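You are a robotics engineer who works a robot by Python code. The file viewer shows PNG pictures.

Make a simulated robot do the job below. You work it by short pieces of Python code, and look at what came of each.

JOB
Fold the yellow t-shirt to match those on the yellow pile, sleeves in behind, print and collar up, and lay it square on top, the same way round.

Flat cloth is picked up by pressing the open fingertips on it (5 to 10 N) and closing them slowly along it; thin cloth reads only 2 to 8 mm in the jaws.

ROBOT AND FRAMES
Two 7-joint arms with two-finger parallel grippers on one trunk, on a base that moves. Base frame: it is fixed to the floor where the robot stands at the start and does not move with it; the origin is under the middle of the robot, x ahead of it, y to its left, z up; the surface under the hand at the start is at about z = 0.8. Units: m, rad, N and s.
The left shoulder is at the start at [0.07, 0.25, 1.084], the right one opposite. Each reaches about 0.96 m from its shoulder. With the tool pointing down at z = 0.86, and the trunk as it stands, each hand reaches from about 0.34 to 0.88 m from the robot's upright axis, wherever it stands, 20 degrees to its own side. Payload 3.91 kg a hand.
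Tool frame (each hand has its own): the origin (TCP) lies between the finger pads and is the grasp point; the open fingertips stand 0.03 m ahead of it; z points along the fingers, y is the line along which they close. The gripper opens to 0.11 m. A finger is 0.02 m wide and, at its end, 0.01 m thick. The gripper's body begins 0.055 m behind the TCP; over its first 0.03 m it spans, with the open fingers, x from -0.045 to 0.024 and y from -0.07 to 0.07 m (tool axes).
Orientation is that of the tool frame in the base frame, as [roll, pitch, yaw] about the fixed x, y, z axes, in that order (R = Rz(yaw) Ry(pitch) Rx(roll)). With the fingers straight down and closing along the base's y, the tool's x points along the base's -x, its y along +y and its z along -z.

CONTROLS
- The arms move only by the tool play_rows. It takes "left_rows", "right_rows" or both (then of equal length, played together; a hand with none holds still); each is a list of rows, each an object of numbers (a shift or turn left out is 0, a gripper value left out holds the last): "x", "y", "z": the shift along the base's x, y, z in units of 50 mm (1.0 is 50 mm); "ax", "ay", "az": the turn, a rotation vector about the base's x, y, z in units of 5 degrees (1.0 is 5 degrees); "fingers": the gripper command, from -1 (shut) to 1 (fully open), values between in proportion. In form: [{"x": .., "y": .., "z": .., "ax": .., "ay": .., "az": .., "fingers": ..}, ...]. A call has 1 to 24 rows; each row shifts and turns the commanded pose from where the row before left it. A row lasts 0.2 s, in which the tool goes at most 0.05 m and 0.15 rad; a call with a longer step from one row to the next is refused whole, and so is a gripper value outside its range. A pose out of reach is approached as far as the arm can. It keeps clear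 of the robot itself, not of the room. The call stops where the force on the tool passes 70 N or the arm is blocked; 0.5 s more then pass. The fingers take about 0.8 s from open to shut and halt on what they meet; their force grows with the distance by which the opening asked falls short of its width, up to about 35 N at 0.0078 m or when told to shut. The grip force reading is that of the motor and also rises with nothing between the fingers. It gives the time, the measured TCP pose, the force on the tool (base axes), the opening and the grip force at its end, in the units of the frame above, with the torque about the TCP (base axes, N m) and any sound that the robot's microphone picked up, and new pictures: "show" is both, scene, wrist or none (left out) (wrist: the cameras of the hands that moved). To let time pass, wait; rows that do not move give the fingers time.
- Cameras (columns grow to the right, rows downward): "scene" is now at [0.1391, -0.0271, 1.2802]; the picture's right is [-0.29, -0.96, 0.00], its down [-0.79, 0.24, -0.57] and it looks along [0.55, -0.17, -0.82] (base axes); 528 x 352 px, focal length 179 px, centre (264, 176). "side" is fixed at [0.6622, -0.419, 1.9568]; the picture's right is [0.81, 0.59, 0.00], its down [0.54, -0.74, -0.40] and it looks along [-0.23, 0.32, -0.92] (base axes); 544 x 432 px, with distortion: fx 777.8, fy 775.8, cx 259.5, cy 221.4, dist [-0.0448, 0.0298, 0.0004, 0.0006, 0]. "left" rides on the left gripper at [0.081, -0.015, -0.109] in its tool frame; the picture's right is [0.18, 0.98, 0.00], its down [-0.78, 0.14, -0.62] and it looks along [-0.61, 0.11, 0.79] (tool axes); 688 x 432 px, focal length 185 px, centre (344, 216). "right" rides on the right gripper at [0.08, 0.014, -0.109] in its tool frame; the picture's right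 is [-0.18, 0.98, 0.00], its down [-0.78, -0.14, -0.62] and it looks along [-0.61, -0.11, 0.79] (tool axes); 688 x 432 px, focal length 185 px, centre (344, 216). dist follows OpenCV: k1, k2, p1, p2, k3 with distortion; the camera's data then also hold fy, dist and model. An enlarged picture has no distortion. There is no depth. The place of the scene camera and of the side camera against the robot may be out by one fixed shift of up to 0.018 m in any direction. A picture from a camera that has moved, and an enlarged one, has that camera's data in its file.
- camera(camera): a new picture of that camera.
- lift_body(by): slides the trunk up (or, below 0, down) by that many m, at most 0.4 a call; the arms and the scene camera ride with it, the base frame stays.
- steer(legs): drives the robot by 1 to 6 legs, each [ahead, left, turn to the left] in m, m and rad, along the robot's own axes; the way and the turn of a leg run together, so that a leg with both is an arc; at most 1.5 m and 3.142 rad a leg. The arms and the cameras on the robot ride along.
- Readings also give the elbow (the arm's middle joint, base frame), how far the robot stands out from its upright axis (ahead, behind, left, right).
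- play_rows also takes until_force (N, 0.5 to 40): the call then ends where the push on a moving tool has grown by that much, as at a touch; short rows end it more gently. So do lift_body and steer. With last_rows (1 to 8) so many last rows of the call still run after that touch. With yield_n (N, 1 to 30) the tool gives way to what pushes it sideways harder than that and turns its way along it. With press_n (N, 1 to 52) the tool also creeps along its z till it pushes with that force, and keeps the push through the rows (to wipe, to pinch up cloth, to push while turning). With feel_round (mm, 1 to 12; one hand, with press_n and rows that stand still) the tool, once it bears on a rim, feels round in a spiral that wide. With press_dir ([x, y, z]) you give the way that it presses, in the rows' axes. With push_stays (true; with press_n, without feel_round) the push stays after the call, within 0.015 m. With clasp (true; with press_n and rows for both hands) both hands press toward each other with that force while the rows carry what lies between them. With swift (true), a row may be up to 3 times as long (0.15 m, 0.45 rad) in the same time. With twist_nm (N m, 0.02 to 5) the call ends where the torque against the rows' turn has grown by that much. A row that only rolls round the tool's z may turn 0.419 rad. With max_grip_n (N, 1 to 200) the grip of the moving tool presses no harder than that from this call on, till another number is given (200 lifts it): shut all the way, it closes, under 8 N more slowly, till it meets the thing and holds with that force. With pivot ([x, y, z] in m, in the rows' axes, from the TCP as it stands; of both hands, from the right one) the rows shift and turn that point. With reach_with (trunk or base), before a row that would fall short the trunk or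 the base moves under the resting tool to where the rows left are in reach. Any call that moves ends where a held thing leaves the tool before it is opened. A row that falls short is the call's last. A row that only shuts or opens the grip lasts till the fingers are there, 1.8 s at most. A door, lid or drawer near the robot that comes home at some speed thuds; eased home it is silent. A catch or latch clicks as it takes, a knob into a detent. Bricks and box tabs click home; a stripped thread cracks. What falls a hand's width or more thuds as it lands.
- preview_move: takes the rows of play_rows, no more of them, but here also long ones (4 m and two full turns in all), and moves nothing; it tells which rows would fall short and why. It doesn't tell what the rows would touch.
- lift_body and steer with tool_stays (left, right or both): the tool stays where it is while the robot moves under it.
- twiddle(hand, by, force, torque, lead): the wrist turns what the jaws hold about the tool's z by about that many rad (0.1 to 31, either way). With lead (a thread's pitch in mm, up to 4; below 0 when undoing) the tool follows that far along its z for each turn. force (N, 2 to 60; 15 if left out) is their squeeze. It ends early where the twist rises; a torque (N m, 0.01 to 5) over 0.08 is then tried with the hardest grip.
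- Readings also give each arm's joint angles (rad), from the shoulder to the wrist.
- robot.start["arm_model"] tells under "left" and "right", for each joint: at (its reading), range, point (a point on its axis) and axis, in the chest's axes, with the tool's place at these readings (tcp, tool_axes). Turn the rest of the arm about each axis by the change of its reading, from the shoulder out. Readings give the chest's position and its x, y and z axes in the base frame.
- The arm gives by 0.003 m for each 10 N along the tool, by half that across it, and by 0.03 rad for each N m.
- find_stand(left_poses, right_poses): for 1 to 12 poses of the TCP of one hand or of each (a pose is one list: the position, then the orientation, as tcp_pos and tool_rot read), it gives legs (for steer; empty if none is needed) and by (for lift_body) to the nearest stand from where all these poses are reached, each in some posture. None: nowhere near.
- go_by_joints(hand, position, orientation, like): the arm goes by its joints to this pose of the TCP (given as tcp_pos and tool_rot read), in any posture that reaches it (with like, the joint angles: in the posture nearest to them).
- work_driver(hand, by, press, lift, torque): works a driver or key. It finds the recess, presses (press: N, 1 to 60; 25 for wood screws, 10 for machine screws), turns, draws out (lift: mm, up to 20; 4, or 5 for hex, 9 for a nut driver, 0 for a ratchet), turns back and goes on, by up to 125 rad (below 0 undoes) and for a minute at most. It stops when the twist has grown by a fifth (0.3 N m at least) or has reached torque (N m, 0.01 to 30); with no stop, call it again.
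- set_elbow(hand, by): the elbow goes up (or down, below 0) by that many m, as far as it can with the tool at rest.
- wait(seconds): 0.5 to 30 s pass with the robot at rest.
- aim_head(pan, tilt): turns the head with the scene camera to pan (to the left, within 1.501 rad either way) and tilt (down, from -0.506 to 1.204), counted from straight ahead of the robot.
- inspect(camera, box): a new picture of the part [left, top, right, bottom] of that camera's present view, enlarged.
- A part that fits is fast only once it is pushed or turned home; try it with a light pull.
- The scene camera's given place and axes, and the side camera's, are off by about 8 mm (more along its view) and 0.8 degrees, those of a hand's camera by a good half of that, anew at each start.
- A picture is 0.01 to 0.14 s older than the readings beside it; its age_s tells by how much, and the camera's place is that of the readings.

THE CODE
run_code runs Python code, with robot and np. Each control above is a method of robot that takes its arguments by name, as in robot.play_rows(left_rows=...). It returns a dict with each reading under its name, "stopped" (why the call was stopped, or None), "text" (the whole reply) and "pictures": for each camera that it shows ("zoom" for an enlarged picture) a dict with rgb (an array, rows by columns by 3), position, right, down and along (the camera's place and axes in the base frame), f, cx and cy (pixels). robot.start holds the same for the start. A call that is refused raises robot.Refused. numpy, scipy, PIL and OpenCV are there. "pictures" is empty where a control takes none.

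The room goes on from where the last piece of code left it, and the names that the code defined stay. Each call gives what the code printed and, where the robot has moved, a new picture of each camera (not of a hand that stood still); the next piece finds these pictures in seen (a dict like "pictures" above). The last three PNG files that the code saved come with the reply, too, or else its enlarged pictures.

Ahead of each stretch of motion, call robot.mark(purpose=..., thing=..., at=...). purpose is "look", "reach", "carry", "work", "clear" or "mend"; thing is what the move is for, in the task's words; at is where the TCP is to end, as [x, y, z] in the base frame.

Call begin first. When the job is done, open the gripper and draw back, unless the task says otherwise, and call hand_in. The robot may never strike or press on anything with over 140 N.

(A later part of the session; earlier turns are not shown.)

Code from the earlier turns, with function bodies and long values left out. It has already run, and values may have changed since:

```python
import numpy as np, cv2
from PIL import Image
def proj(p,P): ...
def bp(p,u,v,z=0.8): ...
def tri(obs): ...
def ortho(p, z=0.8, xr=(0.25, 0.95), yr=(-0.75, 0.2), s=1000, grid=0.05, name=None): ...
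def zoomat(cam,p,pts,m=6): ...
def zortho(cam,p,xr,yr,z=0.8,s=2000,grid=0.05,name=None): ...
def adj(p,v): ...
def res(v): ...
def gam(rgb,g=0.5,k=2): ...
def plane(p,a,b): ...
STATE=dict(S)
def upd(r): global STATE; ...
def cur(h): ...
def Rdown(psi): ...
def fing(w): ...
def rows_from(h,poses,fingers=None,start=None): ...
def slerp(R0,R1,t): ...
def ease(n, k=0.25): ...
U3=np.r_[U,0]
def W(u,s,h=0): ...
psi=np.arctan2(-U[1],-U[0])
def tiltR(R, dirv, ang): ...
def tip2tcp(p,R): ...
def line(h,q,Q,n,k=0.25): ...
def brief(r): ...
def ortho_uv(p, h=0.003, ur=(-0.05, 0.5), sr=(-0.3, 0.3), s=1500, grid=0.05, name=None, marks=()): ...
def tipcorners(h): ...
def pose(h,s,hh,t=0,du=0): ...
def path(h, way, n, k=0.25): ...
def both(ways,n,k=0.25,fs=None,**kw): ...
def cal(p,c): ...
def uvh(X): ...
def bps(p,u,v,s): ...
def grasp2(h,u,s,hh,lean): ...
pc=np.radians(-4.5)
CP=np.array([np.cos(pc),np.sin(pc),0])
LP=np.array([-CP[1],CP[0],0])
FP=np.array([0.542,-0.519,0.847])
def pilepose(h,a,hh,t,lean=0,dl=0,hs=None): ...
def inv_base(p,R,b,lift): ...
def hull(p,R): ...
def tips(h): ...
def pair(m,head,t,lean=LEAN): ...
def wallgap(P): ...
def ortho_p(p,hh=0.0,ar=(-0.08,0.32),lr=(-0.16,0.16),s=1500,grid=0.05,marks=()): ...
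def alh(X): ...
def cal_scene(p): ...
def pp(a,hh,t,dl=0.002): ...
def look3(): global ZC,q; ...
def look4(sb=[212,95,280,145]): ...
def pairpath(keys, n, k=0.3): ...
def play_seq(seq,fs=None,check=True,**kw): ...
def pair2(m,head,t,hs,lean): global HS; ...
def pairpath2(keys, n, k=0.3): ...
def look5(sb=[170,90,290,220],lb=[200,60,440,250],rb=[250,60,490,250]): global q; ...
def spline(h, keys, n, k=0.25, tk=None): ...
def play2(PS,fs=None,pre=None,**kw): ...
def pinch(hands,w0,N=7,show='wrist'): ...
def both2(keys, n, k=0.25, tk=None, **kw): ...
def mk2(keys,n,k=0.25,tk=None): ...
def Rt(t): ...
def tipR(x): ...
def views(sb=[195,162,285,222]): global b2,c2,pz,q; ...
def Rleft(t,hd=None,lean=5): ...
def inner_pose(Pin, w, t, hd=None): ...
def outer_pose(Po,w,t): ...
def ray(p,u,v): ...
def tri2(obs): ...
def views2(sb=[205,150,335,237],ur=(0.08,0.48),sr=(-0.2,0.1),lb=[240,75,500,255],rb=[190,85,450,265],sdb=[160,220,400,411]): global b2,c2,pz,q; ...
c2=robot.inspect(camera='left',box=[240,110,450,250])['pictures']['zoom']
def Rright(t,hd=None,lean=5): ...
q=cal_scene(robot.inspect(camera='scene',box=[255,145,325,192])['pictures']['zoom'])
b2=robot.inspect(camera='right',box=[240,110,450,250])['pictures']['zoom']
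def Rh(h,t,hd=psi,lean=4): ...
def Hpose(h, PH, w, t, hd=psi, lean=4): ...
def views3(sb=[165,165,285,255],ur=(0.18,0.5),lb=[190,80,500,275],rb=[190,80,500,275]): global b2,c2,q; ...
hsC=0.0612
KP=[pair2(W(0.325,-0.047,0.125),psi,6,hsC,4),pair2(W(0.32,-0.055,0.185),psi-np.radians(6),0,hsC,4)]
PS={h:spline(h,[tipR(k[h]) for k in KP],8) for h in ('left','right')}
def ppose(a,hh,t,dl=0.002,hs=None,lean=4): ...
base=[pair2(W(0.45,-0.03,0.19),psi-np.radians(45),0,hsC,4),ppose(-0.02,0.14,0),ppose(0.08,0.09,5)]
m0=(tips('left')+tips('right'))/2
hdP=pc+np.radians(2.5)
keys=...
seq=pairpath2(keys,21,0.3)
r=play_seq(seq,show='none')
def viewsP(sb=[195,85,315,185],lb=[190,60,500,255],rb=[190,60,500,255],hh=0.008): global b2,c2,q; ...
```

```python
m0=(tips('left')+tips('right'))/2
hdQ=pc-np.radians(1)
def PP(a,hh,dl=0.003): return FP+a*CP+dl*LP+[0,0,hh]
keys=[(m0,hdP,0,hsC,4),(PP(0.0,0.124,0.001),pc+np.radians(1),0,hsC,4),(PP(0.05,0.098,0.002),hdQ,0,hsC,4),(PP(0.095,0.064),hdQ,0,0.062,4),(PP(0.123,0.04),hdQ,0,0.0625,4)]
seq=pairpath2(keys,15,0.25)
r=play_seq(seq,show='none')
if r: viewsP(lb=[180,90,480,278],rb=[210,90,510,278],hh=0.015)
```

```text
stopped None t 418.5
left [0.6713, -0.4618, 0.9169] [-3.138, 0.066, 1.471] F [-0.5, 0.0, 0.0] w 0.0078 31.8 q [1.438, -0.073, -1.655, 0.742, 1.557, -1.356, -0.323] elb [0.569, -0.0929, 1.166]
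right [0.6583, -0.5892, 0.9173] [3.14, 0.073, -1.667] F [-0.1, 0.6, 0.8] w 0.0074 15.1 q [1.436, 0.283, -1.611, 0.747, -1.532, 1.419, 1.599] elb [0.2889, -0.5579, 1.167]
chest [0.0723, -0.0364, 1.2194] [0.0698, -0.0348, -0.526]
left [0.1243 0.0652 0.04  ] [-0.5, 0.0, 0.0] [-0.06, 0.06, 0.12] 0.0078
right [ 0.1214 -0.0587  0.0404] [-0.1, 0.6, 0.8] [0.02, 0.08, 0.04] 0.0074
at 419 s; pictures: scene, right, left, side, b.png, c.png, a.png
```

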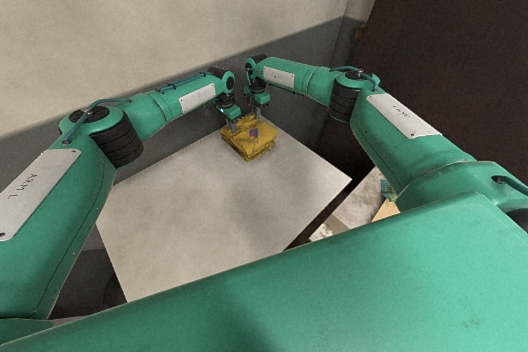

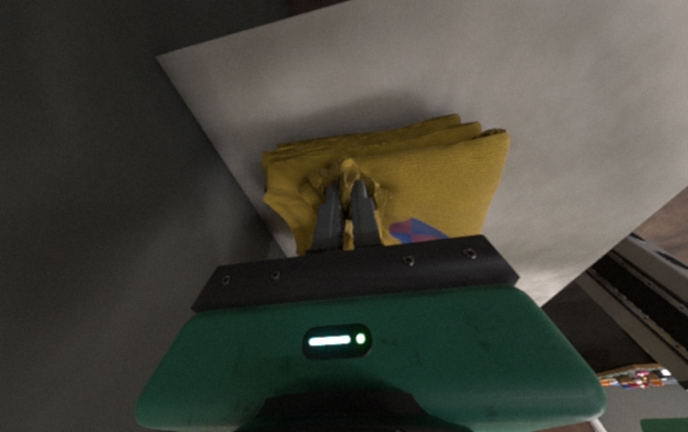

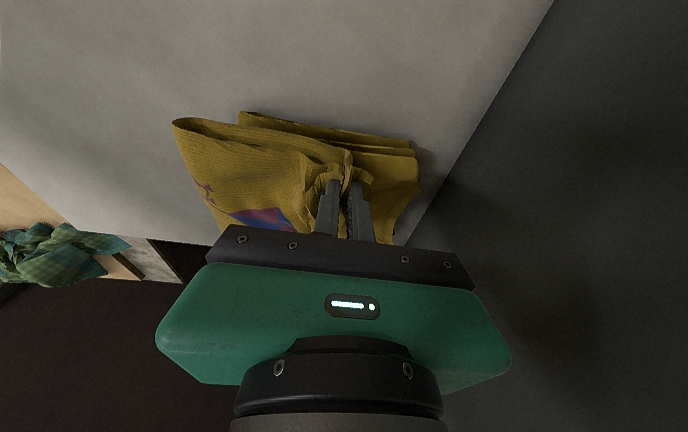

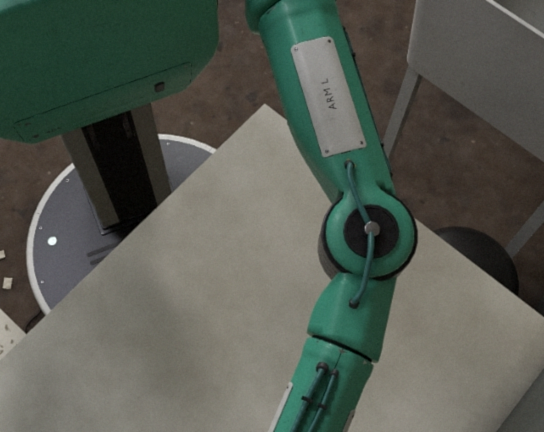

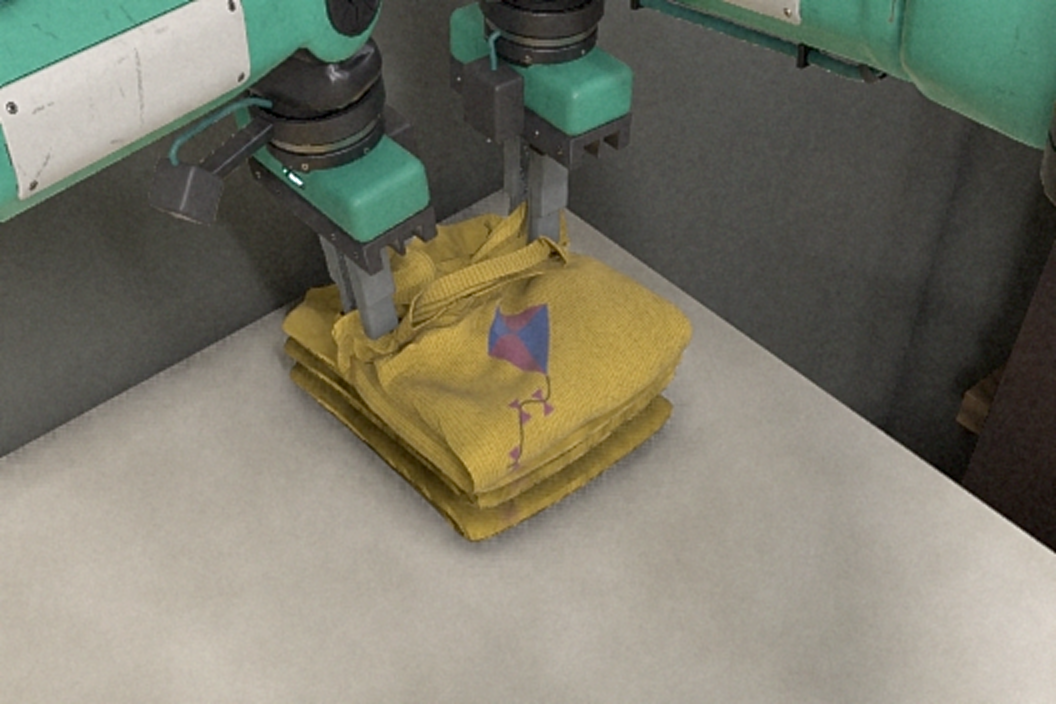

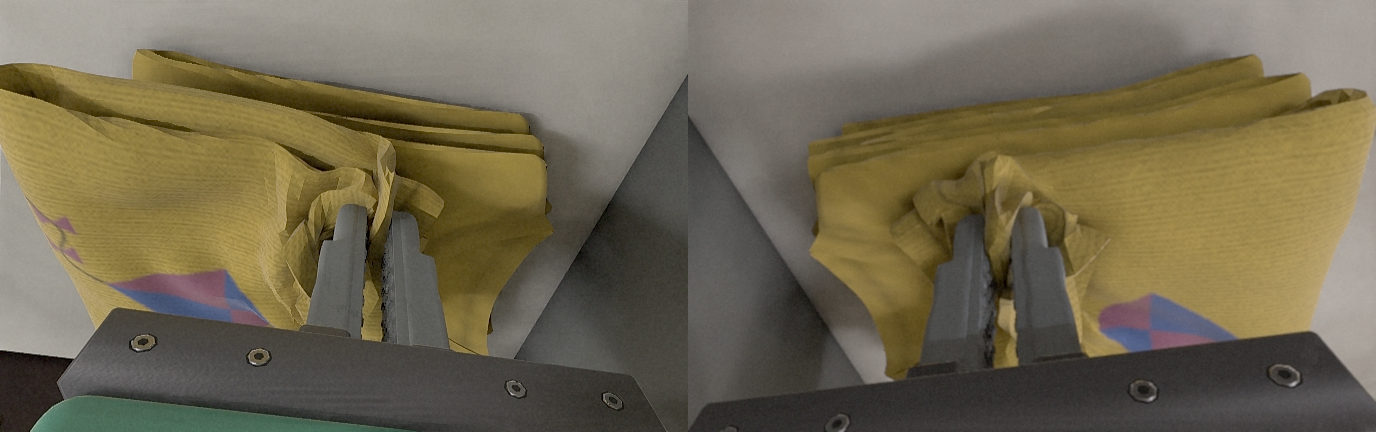

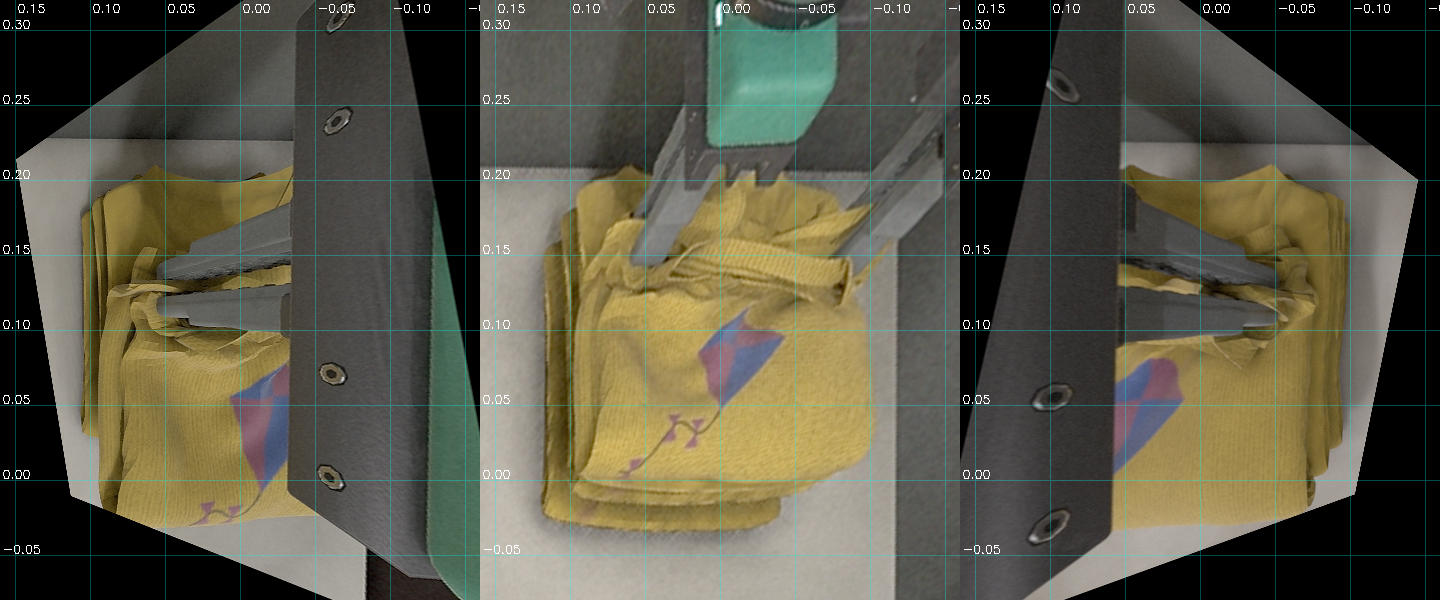

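```python
cP=CP.copy()
def Spose(h,PSt,w,t,hd=None,lean=4):
    # pose from the pad edge of the fold-side fingertip, on the pile
    R=pair2(np.zeros(3),hdQ if hd is None else hd,t,0.06,lean)[h][1]; y=R[:,1]*np.sign(R[:,1]@cP)
    return tip2tcp(PSt+y*w/2,R),R
SP={'left':PP(0.131,0.024,0.0645),'right':PP(0.122,0.024,-0.0595)}
PS={};FS={}
for h in SP:
    e=tipR(Spose(h,SP[h],0.0076,0))
    PS[h]=spline(h,[(e[0]+[0,0,0.007]-0.001*CP,e[1]),e],5); FS[h]=[None]*5
r=play2(PS,show='none')
for h in SP: print(h,alh(tips(h)),STATE[h+'_wrist_force'])
robot.mark(purpose='clear',thing='collar end of the yellow t-shirt on the pile',at=[float(x) for x in PP(0.15,0.055)])
PS={};FS={}
for h in SP:
    ws=np.linspace(0.015,0.048,6); ts=np.linspace(-1,-5,6)
    PS[h]=[Spose(h,SP[h],w,t) for w,t in zip(ws,ts)]; PS[h].append(PS[h][-1]); FS[h]=[fing(w) for w in np.r_[0.012,ws]]
r=play2(PS,fs=FS,show='none')
if r: viewsP(lb=[160,90,480,290],rb=[210,90,530,290],hh=0.02)
```

```text
min gap 0.037
wall gap 0.046
stopped None t 424.8
left [0.6813, -0.4632, 0.9041] [3.141, 0.075, 1.475] F [-1.1, -0.8, 5.4] w 0.0078 31.8 q [1.421, -0.101, -1.676, 0.656, 1.576, -1.326, -0.375] elb [0.562, -0.1011, 1.1602]
right [0.6626, -0.5905, 0.9054] [-3.14, 0.072, -1.669] F [0.3, 0.9, 8.1] w 0.0078 15.8 q [1.415, 0.25, -1.611, 0.679, -1.532, 1.4, 1.564] elb [0.2969, -0.548, 1.16]
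chest [0.0708, -0.0355, 1.2212] [0.0698, -0.0348, -0.526]
left [0.1345 0.0643 0.0272] [-1.1, -0.8, 5.4]
right [ 0.1259 -0.0597  0.0285] [0.3, 0.9, 8.1]
min gap 0.038
wall gap 0.011
right hand would fall short: row 6 (row 6: the arm is stretched; short by 0.004 m and 0.017 rad; the last pose is in reach with the trunk moved by -0.1 m; with reach_with the robot looks for a place from which the rows are in reach)
at 425 s; pictures: scene, right, left, side
```

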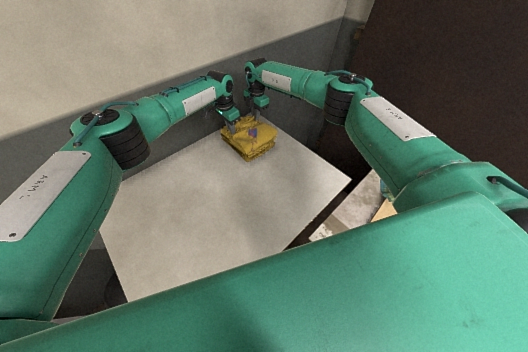

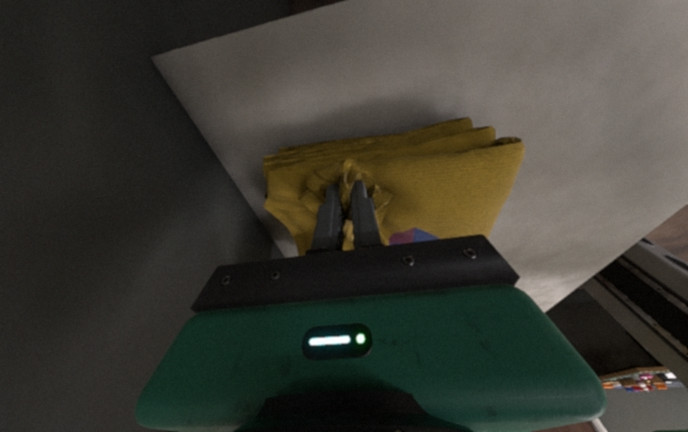

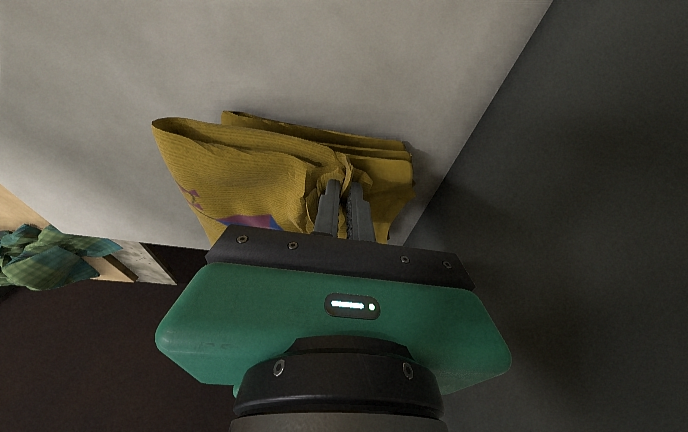

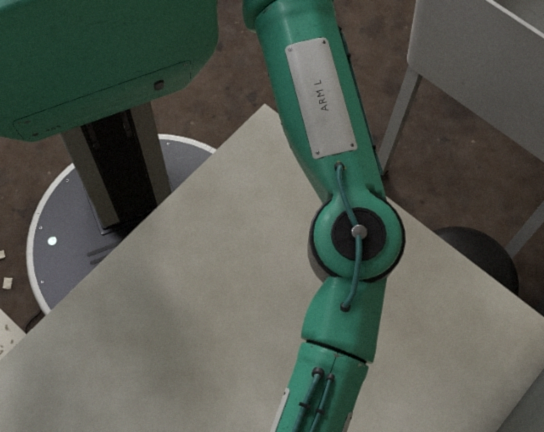

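```python
PS={};FS={}
for h in SP:
    p_,R_=cur(h); y_=R_[:,1]*np.sign(R_[:,1]@cP); SP[h]=tips(h)-y_*STATE[h+'_gripper_width']/2+[0,0,0.0008]
    ws=np.linspace(0.015,0.048,6); ts=np.linspace(-0.5,-2.5,6)
    PS[h]=[Spose(h,SP[h],w,t) for w,t in zip(ws,ts)]; PS[h].append(PS[h][-1]); FS[h]=[fing(w) for w in np.r_[0.012,ws]]
r=play2(PS,fs=FS,show='none')
if r: viewsP(lb=[140,90,460,290],rb=[230,90,550,290],hh=0.02)
```

```text
min gap 0.037
wall gap 0.019
stopped None t 426.7
left [0.7034, -0.4658, 0.9013] [-3.095, 0.067, 1.48] F [-0.4, 0.3, 1.3] w 0.0485 0.4 q [1.403, -0.199, -1.637, 0.391, 1.611, -1.37, -0.55] elb [0.535, -0.1299, 1.155]
right [0.6857, -0.5933, 0.902] [3.094, 0.068, -1.665] F [-0.4, 0.7, 4.8] w 0.0483 0.6 q [1.41, 0.031, -1.607, 0.255, -1.515, 1.461, 1.354] elb [0.3469, -0.4759, 1.157]
chest [0.072, -0.0359, 1.221] [0.0698, -0.0348, -0.526]
left [0.1553 0.0637 0.0244] [-0.4, 0.3, 1.3] [-0.03, 0.07, 0.02] 0.0485
right [ 0.1477 -0.0607  0.0251] [-0.4, 0.7, 4.8] [0.03, 0.17, -0.03] 0.0483
at 427 s; pictures: scene, right, left, side, b.png, c.png, a.png
```

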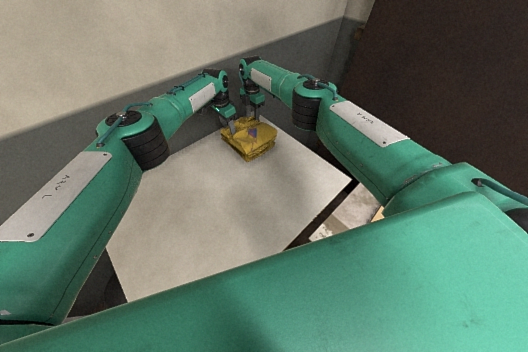

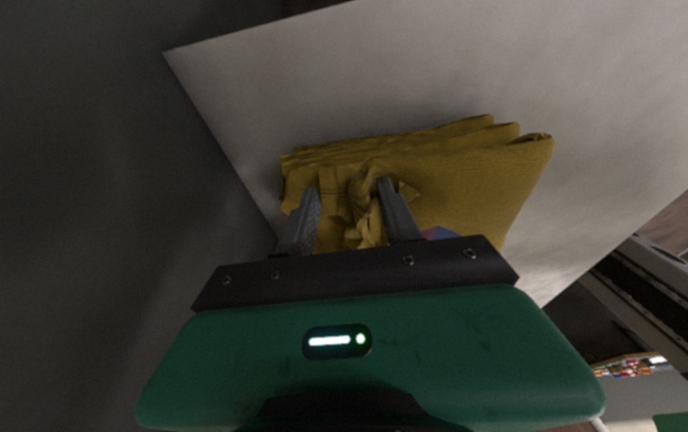

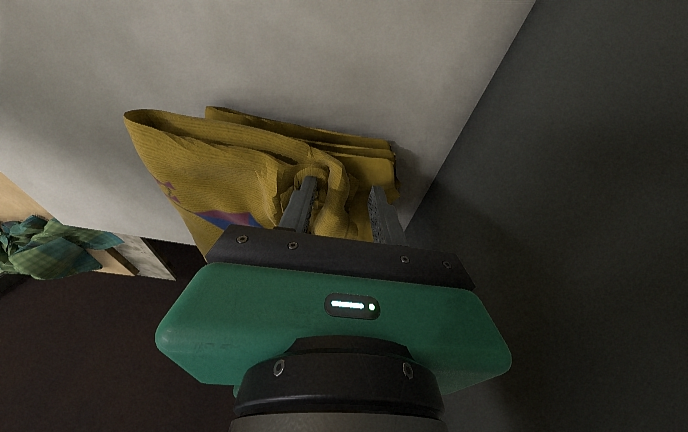

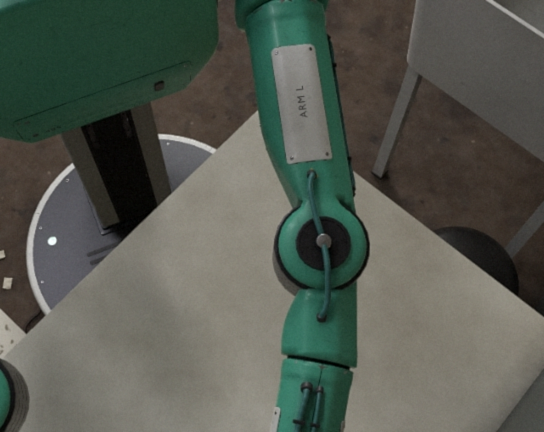

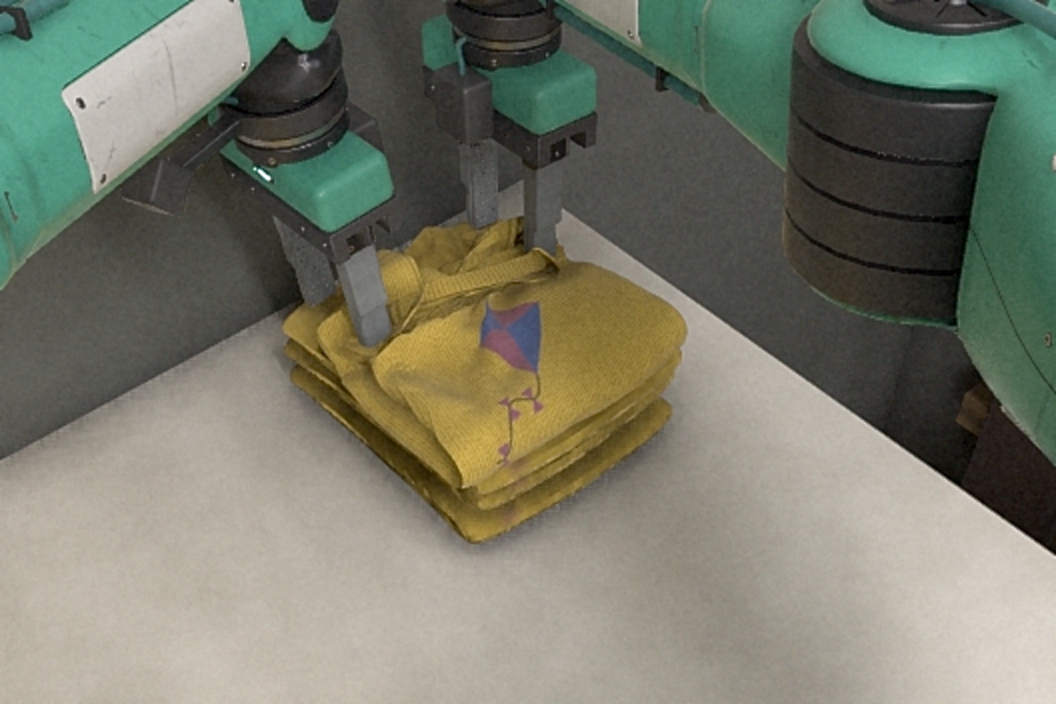

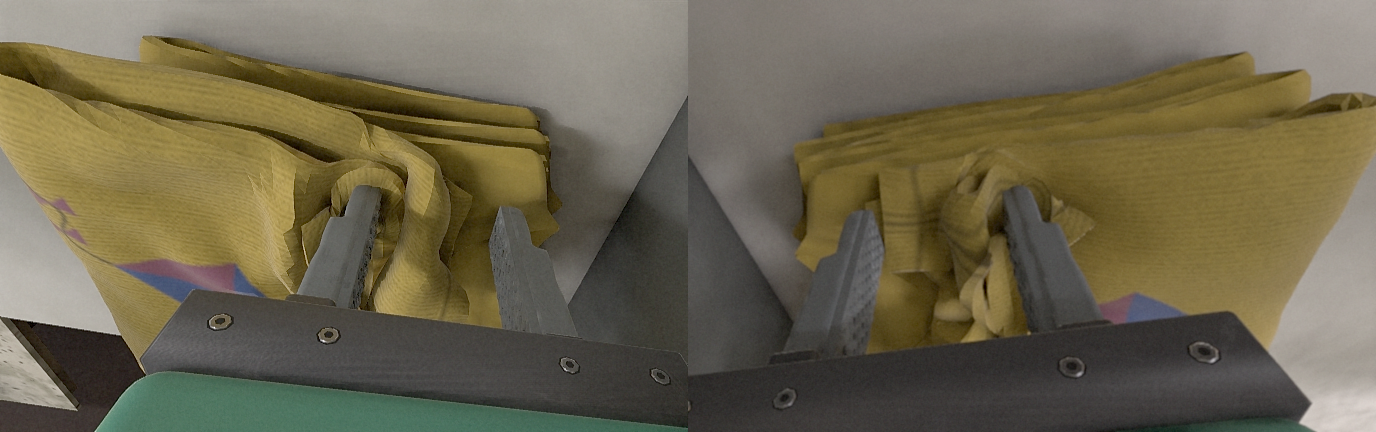

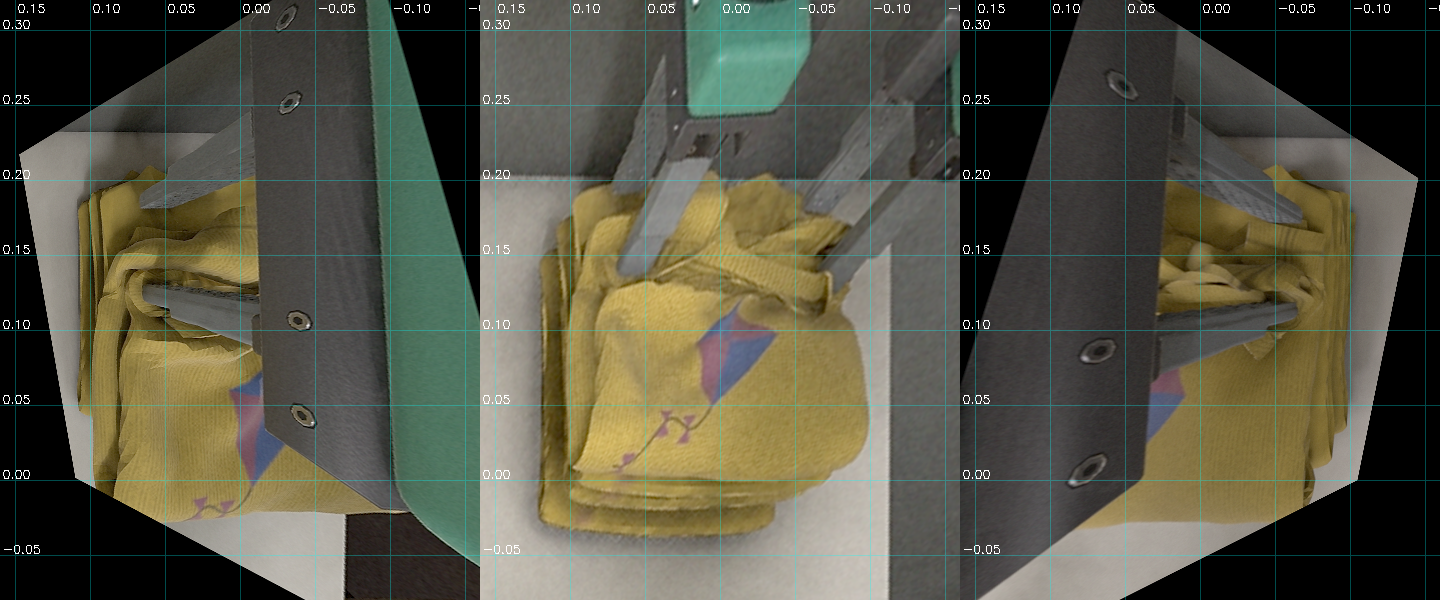

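```python
robot.mark(purpose='work',thing='curled collar of the yellow t-shirt on the pile: stroke it flat',at=[float(x) for x in PP(0.05,0.1)])
KP=[pair2(PP(0.148,0.055,0.002),hdQ,2,0.062,4),pair2(PP(0.115,0.092,0.002),hdQ,12,0.057,7),pair2(PP(0.062,0.078,0.002),hdQ,25,0.0525,10)]
PS={h:spline(h,[tipR(k[h]) for k in KP],12) for h in ('left','right')}
FS={h:[None]*4+[fing(0.035),fing(0.02)]+[fing(0.004)]*6 for h in PS}
r=play2(PS,fs=FS,show='none')
if r: viewsP(sb=[210,100,290,165],lb=[250,100,490,250],rb=[200,100,440,250],hh=0.04)
```

```text
min gap 0.037
wall gap 0.02
stopped None t 430.1
left [0.5968, -0.4627, 0.9514] [2.697, 0.155, 1.403] F [0.0, 0.5, -0.5] w 0.0036 0.1 q [1.588, 0.002, -1.861, 1.323, 1.168, -1.225, 0.284] elb [0.59, -0.069, 1.2228]
right [0.5835, -0.5771, 0.9511] [-2.704, 0.157, -1.6] F [0.8, 0.9, 0.7] w 0.0036 0.1 q [1.396, 0.742, -1.555, 1.482, -1.655, 0.995, 1.84] elb [0.135, -0.6581, 1.1689]
chest [0.0714, -0.0368, 1.2212] [0.0698, -0.0348, -0.526]
left [0.0627 0.0551 0.0776] [0.0, 0.5, -0.5] [-0.09, 0.0, -0.01] 0.0036
right [ 0.0584 -0.0498  0.0773] [0.8, 0.9, 0.7] [-0.1, 0.13, -0.04] 0.0036
at 430 s; pictures: scene, right, left, side, b.png, c.png, a.png
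```

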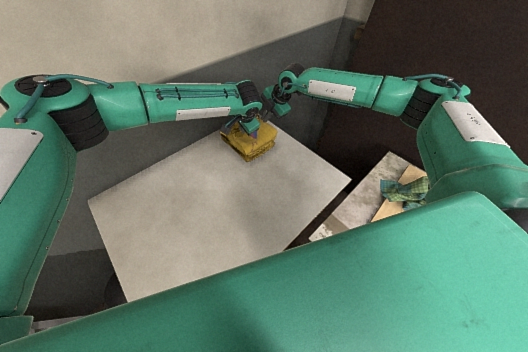

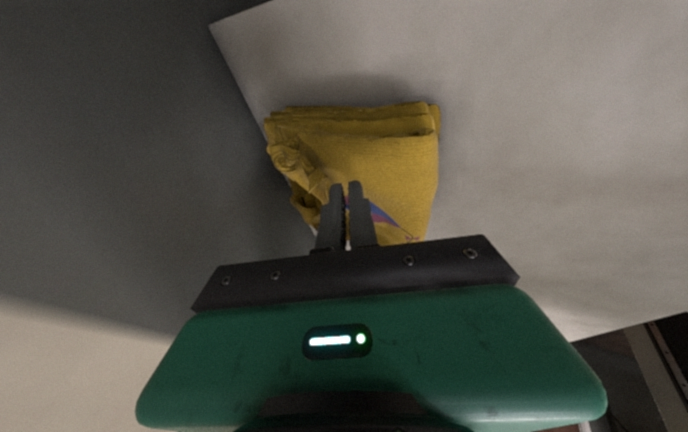

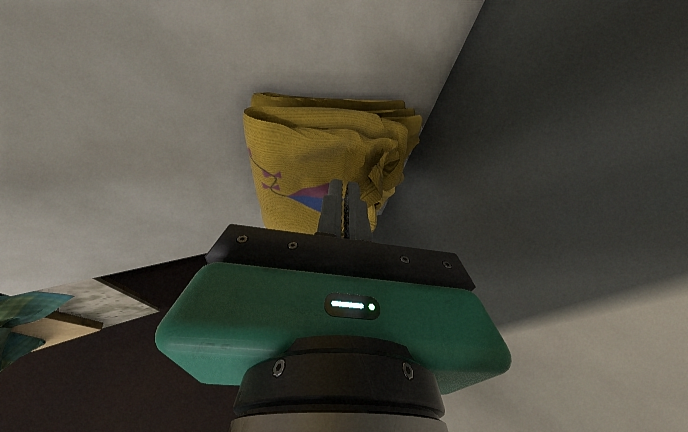

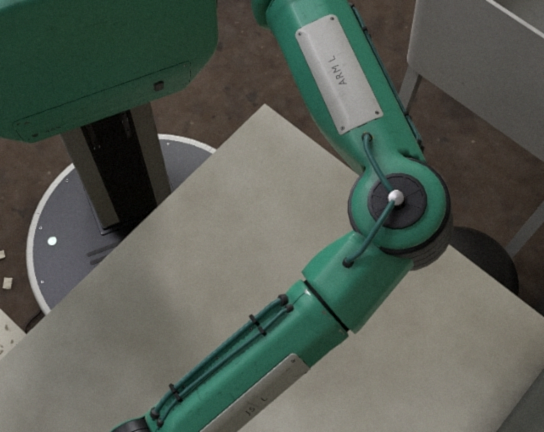

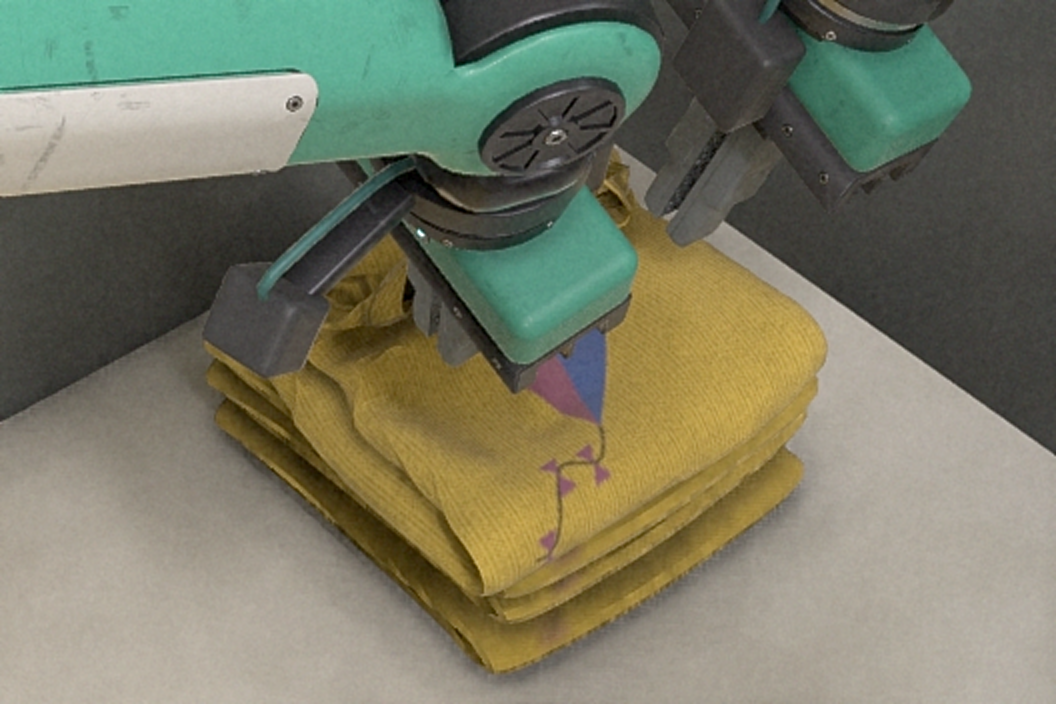

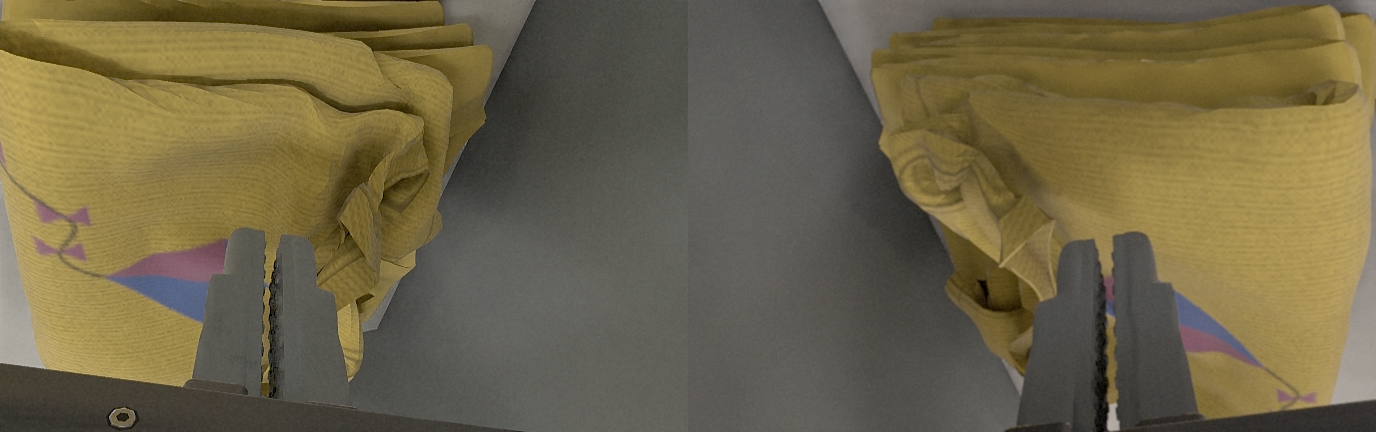

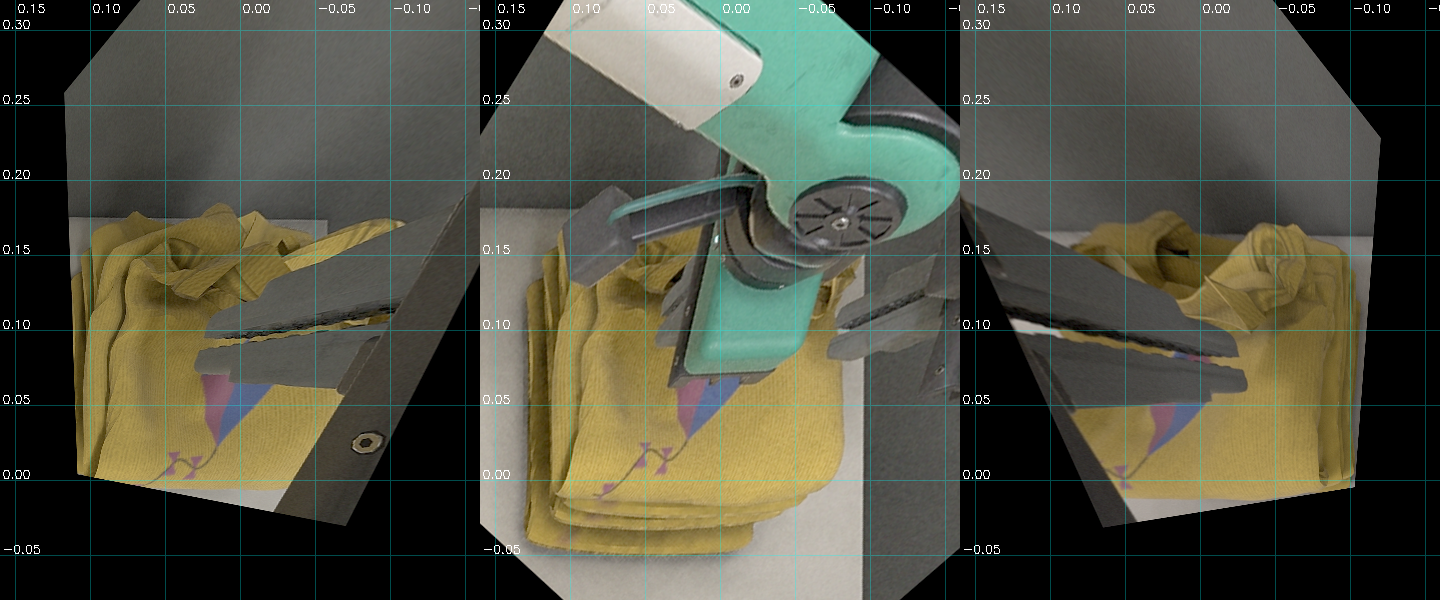

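```python
m0=(tips('left')+tips('right'))/2
robot.mark(purpose='work',thing='curled collar of the yellow t-shirt on the pile: stroke it flat',at=[float(x) for x in PP(0.21,0.068)])
keys=[(m0,hdQ,25,0.0525,10),(PP(0.068,0.052,0.002),hdQ,26,0.0525,10),(PP(0.088,0.041,0.002),hdQ,26,0.0525,10),(PP(0.125,0.041,0.002),hdQ,26,0.0535,10),(PP(0.165,0.043,0.002),hdQ,25,0.056,9)]
seq=pairpath2(keys,14,0.2)
print(min(wallgap(hull(*s[h])) for s in seq for h in s))
r=play_seq(seq,show='none')
if r: viewsP(sb=[210,100,290,165],lb=[160,90,440,266],rb=[250,90,530,266],hh=0.035)
```

```text
0.05877380332326615
stopped None t 433.3
left [0.6998, -0.4674, 0.9165] [2.698, 0.143, 1.403] F [-1.1, 0.2, 0.1] w 0.0036 0.5 q [1.506, -0.002, -1.855, 1.012, 1.204, -1.105, 0.003] elb [0.5881, -0.07, 1.1889]
right [0.6883, -0.5898, 0.9163] [-2.695, 0.146, -1.594] F [0.4, 1.0, 1.2] w 0.0036 0.0 q [1.356, 0.449, -1.515, 1.002, -1.585, 0.979, 1.607] elb [0.2351, -0.5999, 1.1431]
chest [0.0723, -0.0364, 1.2203] [0.0698, -0.0348, -0.526]
left [0.1657 0.0588 0.0427] [-1.1, 0.2, 0.1] [-0.08, -0.04, 0.01] 0.0036
right [ 0.1641 -0.0545  0.0425] [0.4, 1.0, 1.2] [-0.11, 0.13, -0.04] 0.0036
at 434 s; pictures: scene, right, left, side, b.png, c.png, a.png
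```

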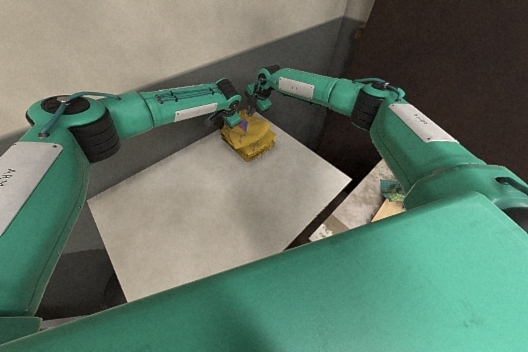

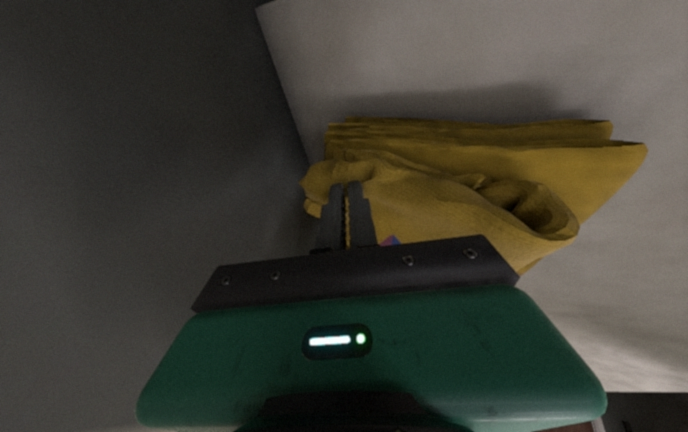

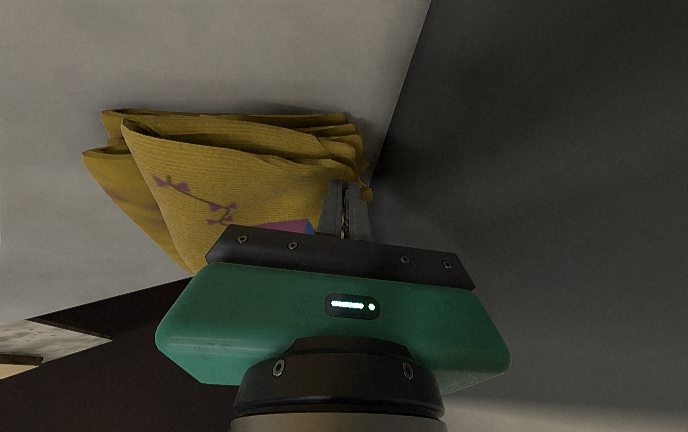

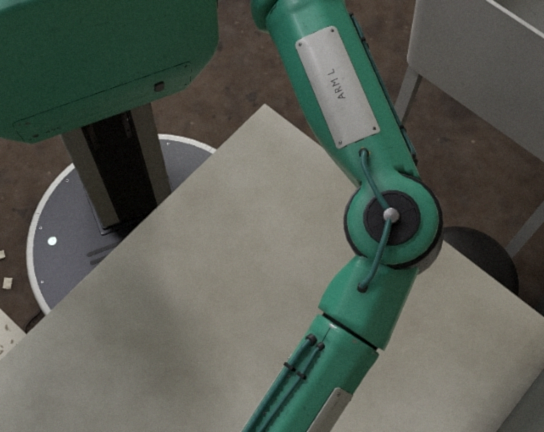

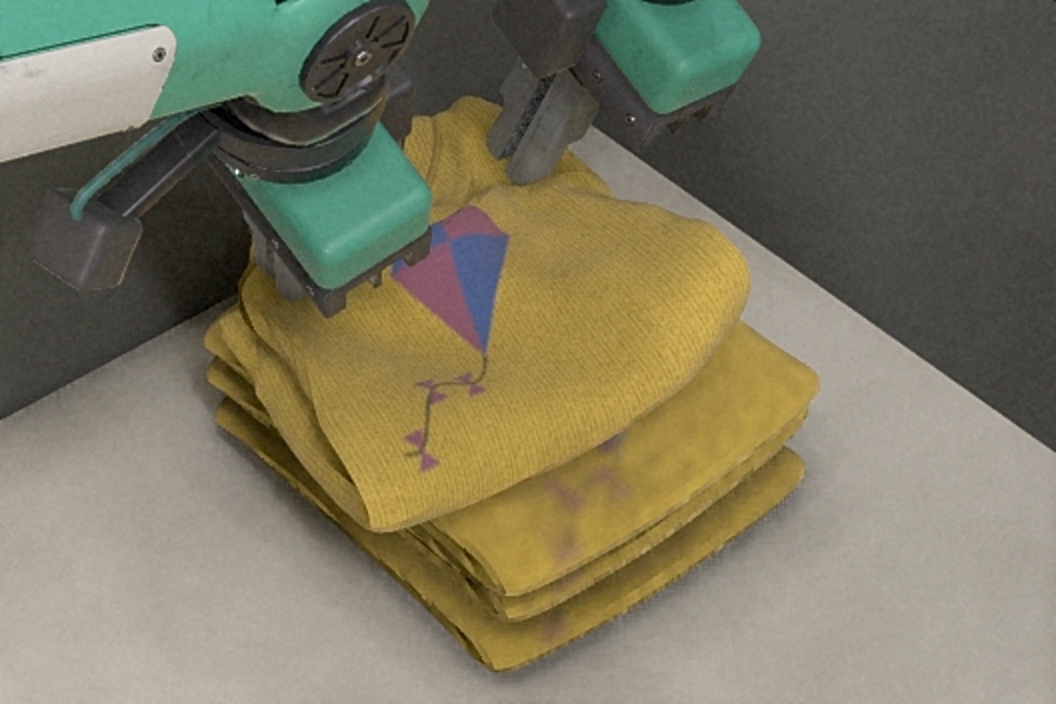

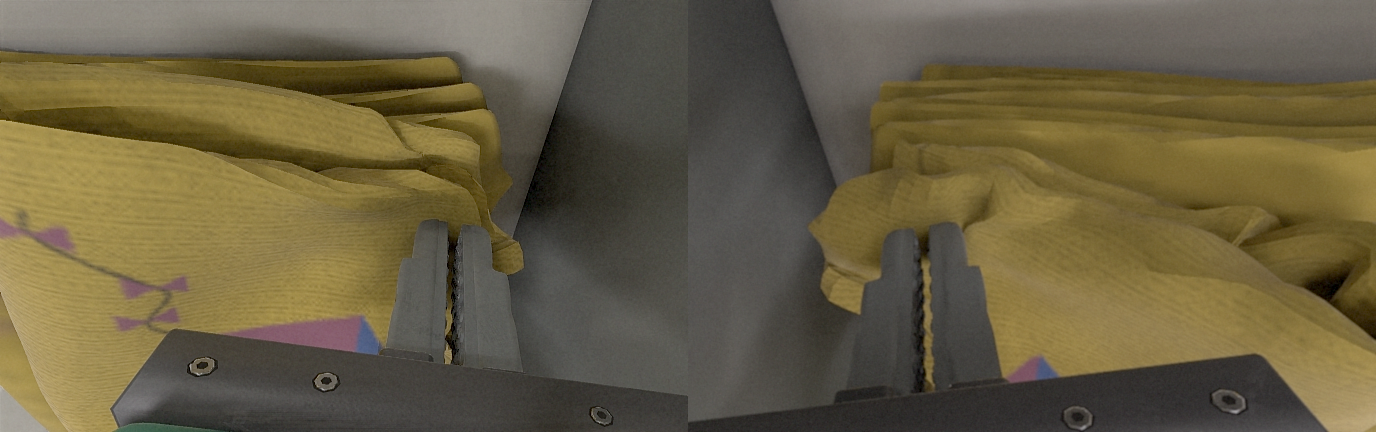

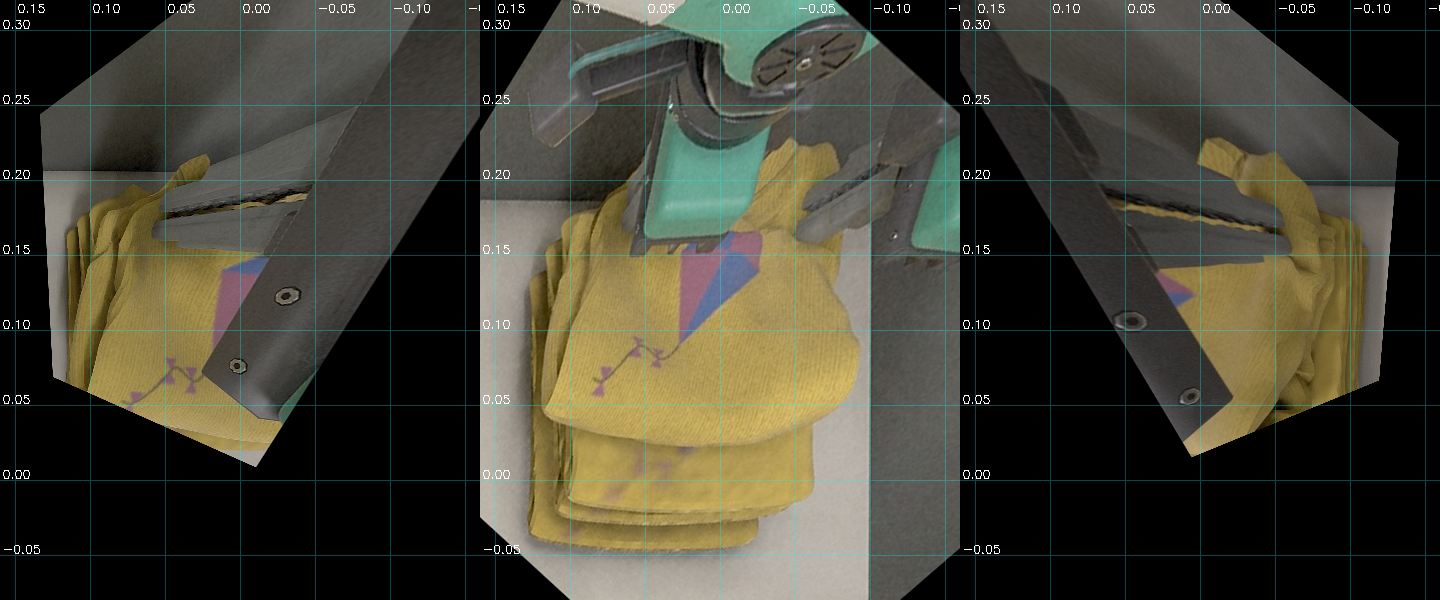

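```python
cL=robot.inspect(camera='left',box=[70,90,410,290])['pictures']['zoom']; cR=robot.inspect(camera='right',box=[280,100,660,300])['pictures']['zoom']
Image.fromarray(gam(cL['rgb'],0.55,2)).save('a.png'); Image.fromarray(gam(cR['rgb'],0.55,2)).save('b.png')
c3=robot.inspect(camera='left',box=[290,115,400,225])['pictures']['zoom']; b3=robot.inspect(camera='right',box=[285,125,400,235])['pictures']['zoom']
Image.fromarray(gam(np.hstack([c3['rgb'],b3['rgb']]),0.5,1)).save('c.png')
```

```text
at 434 s; pictures: a.png, b.png, c.png
```

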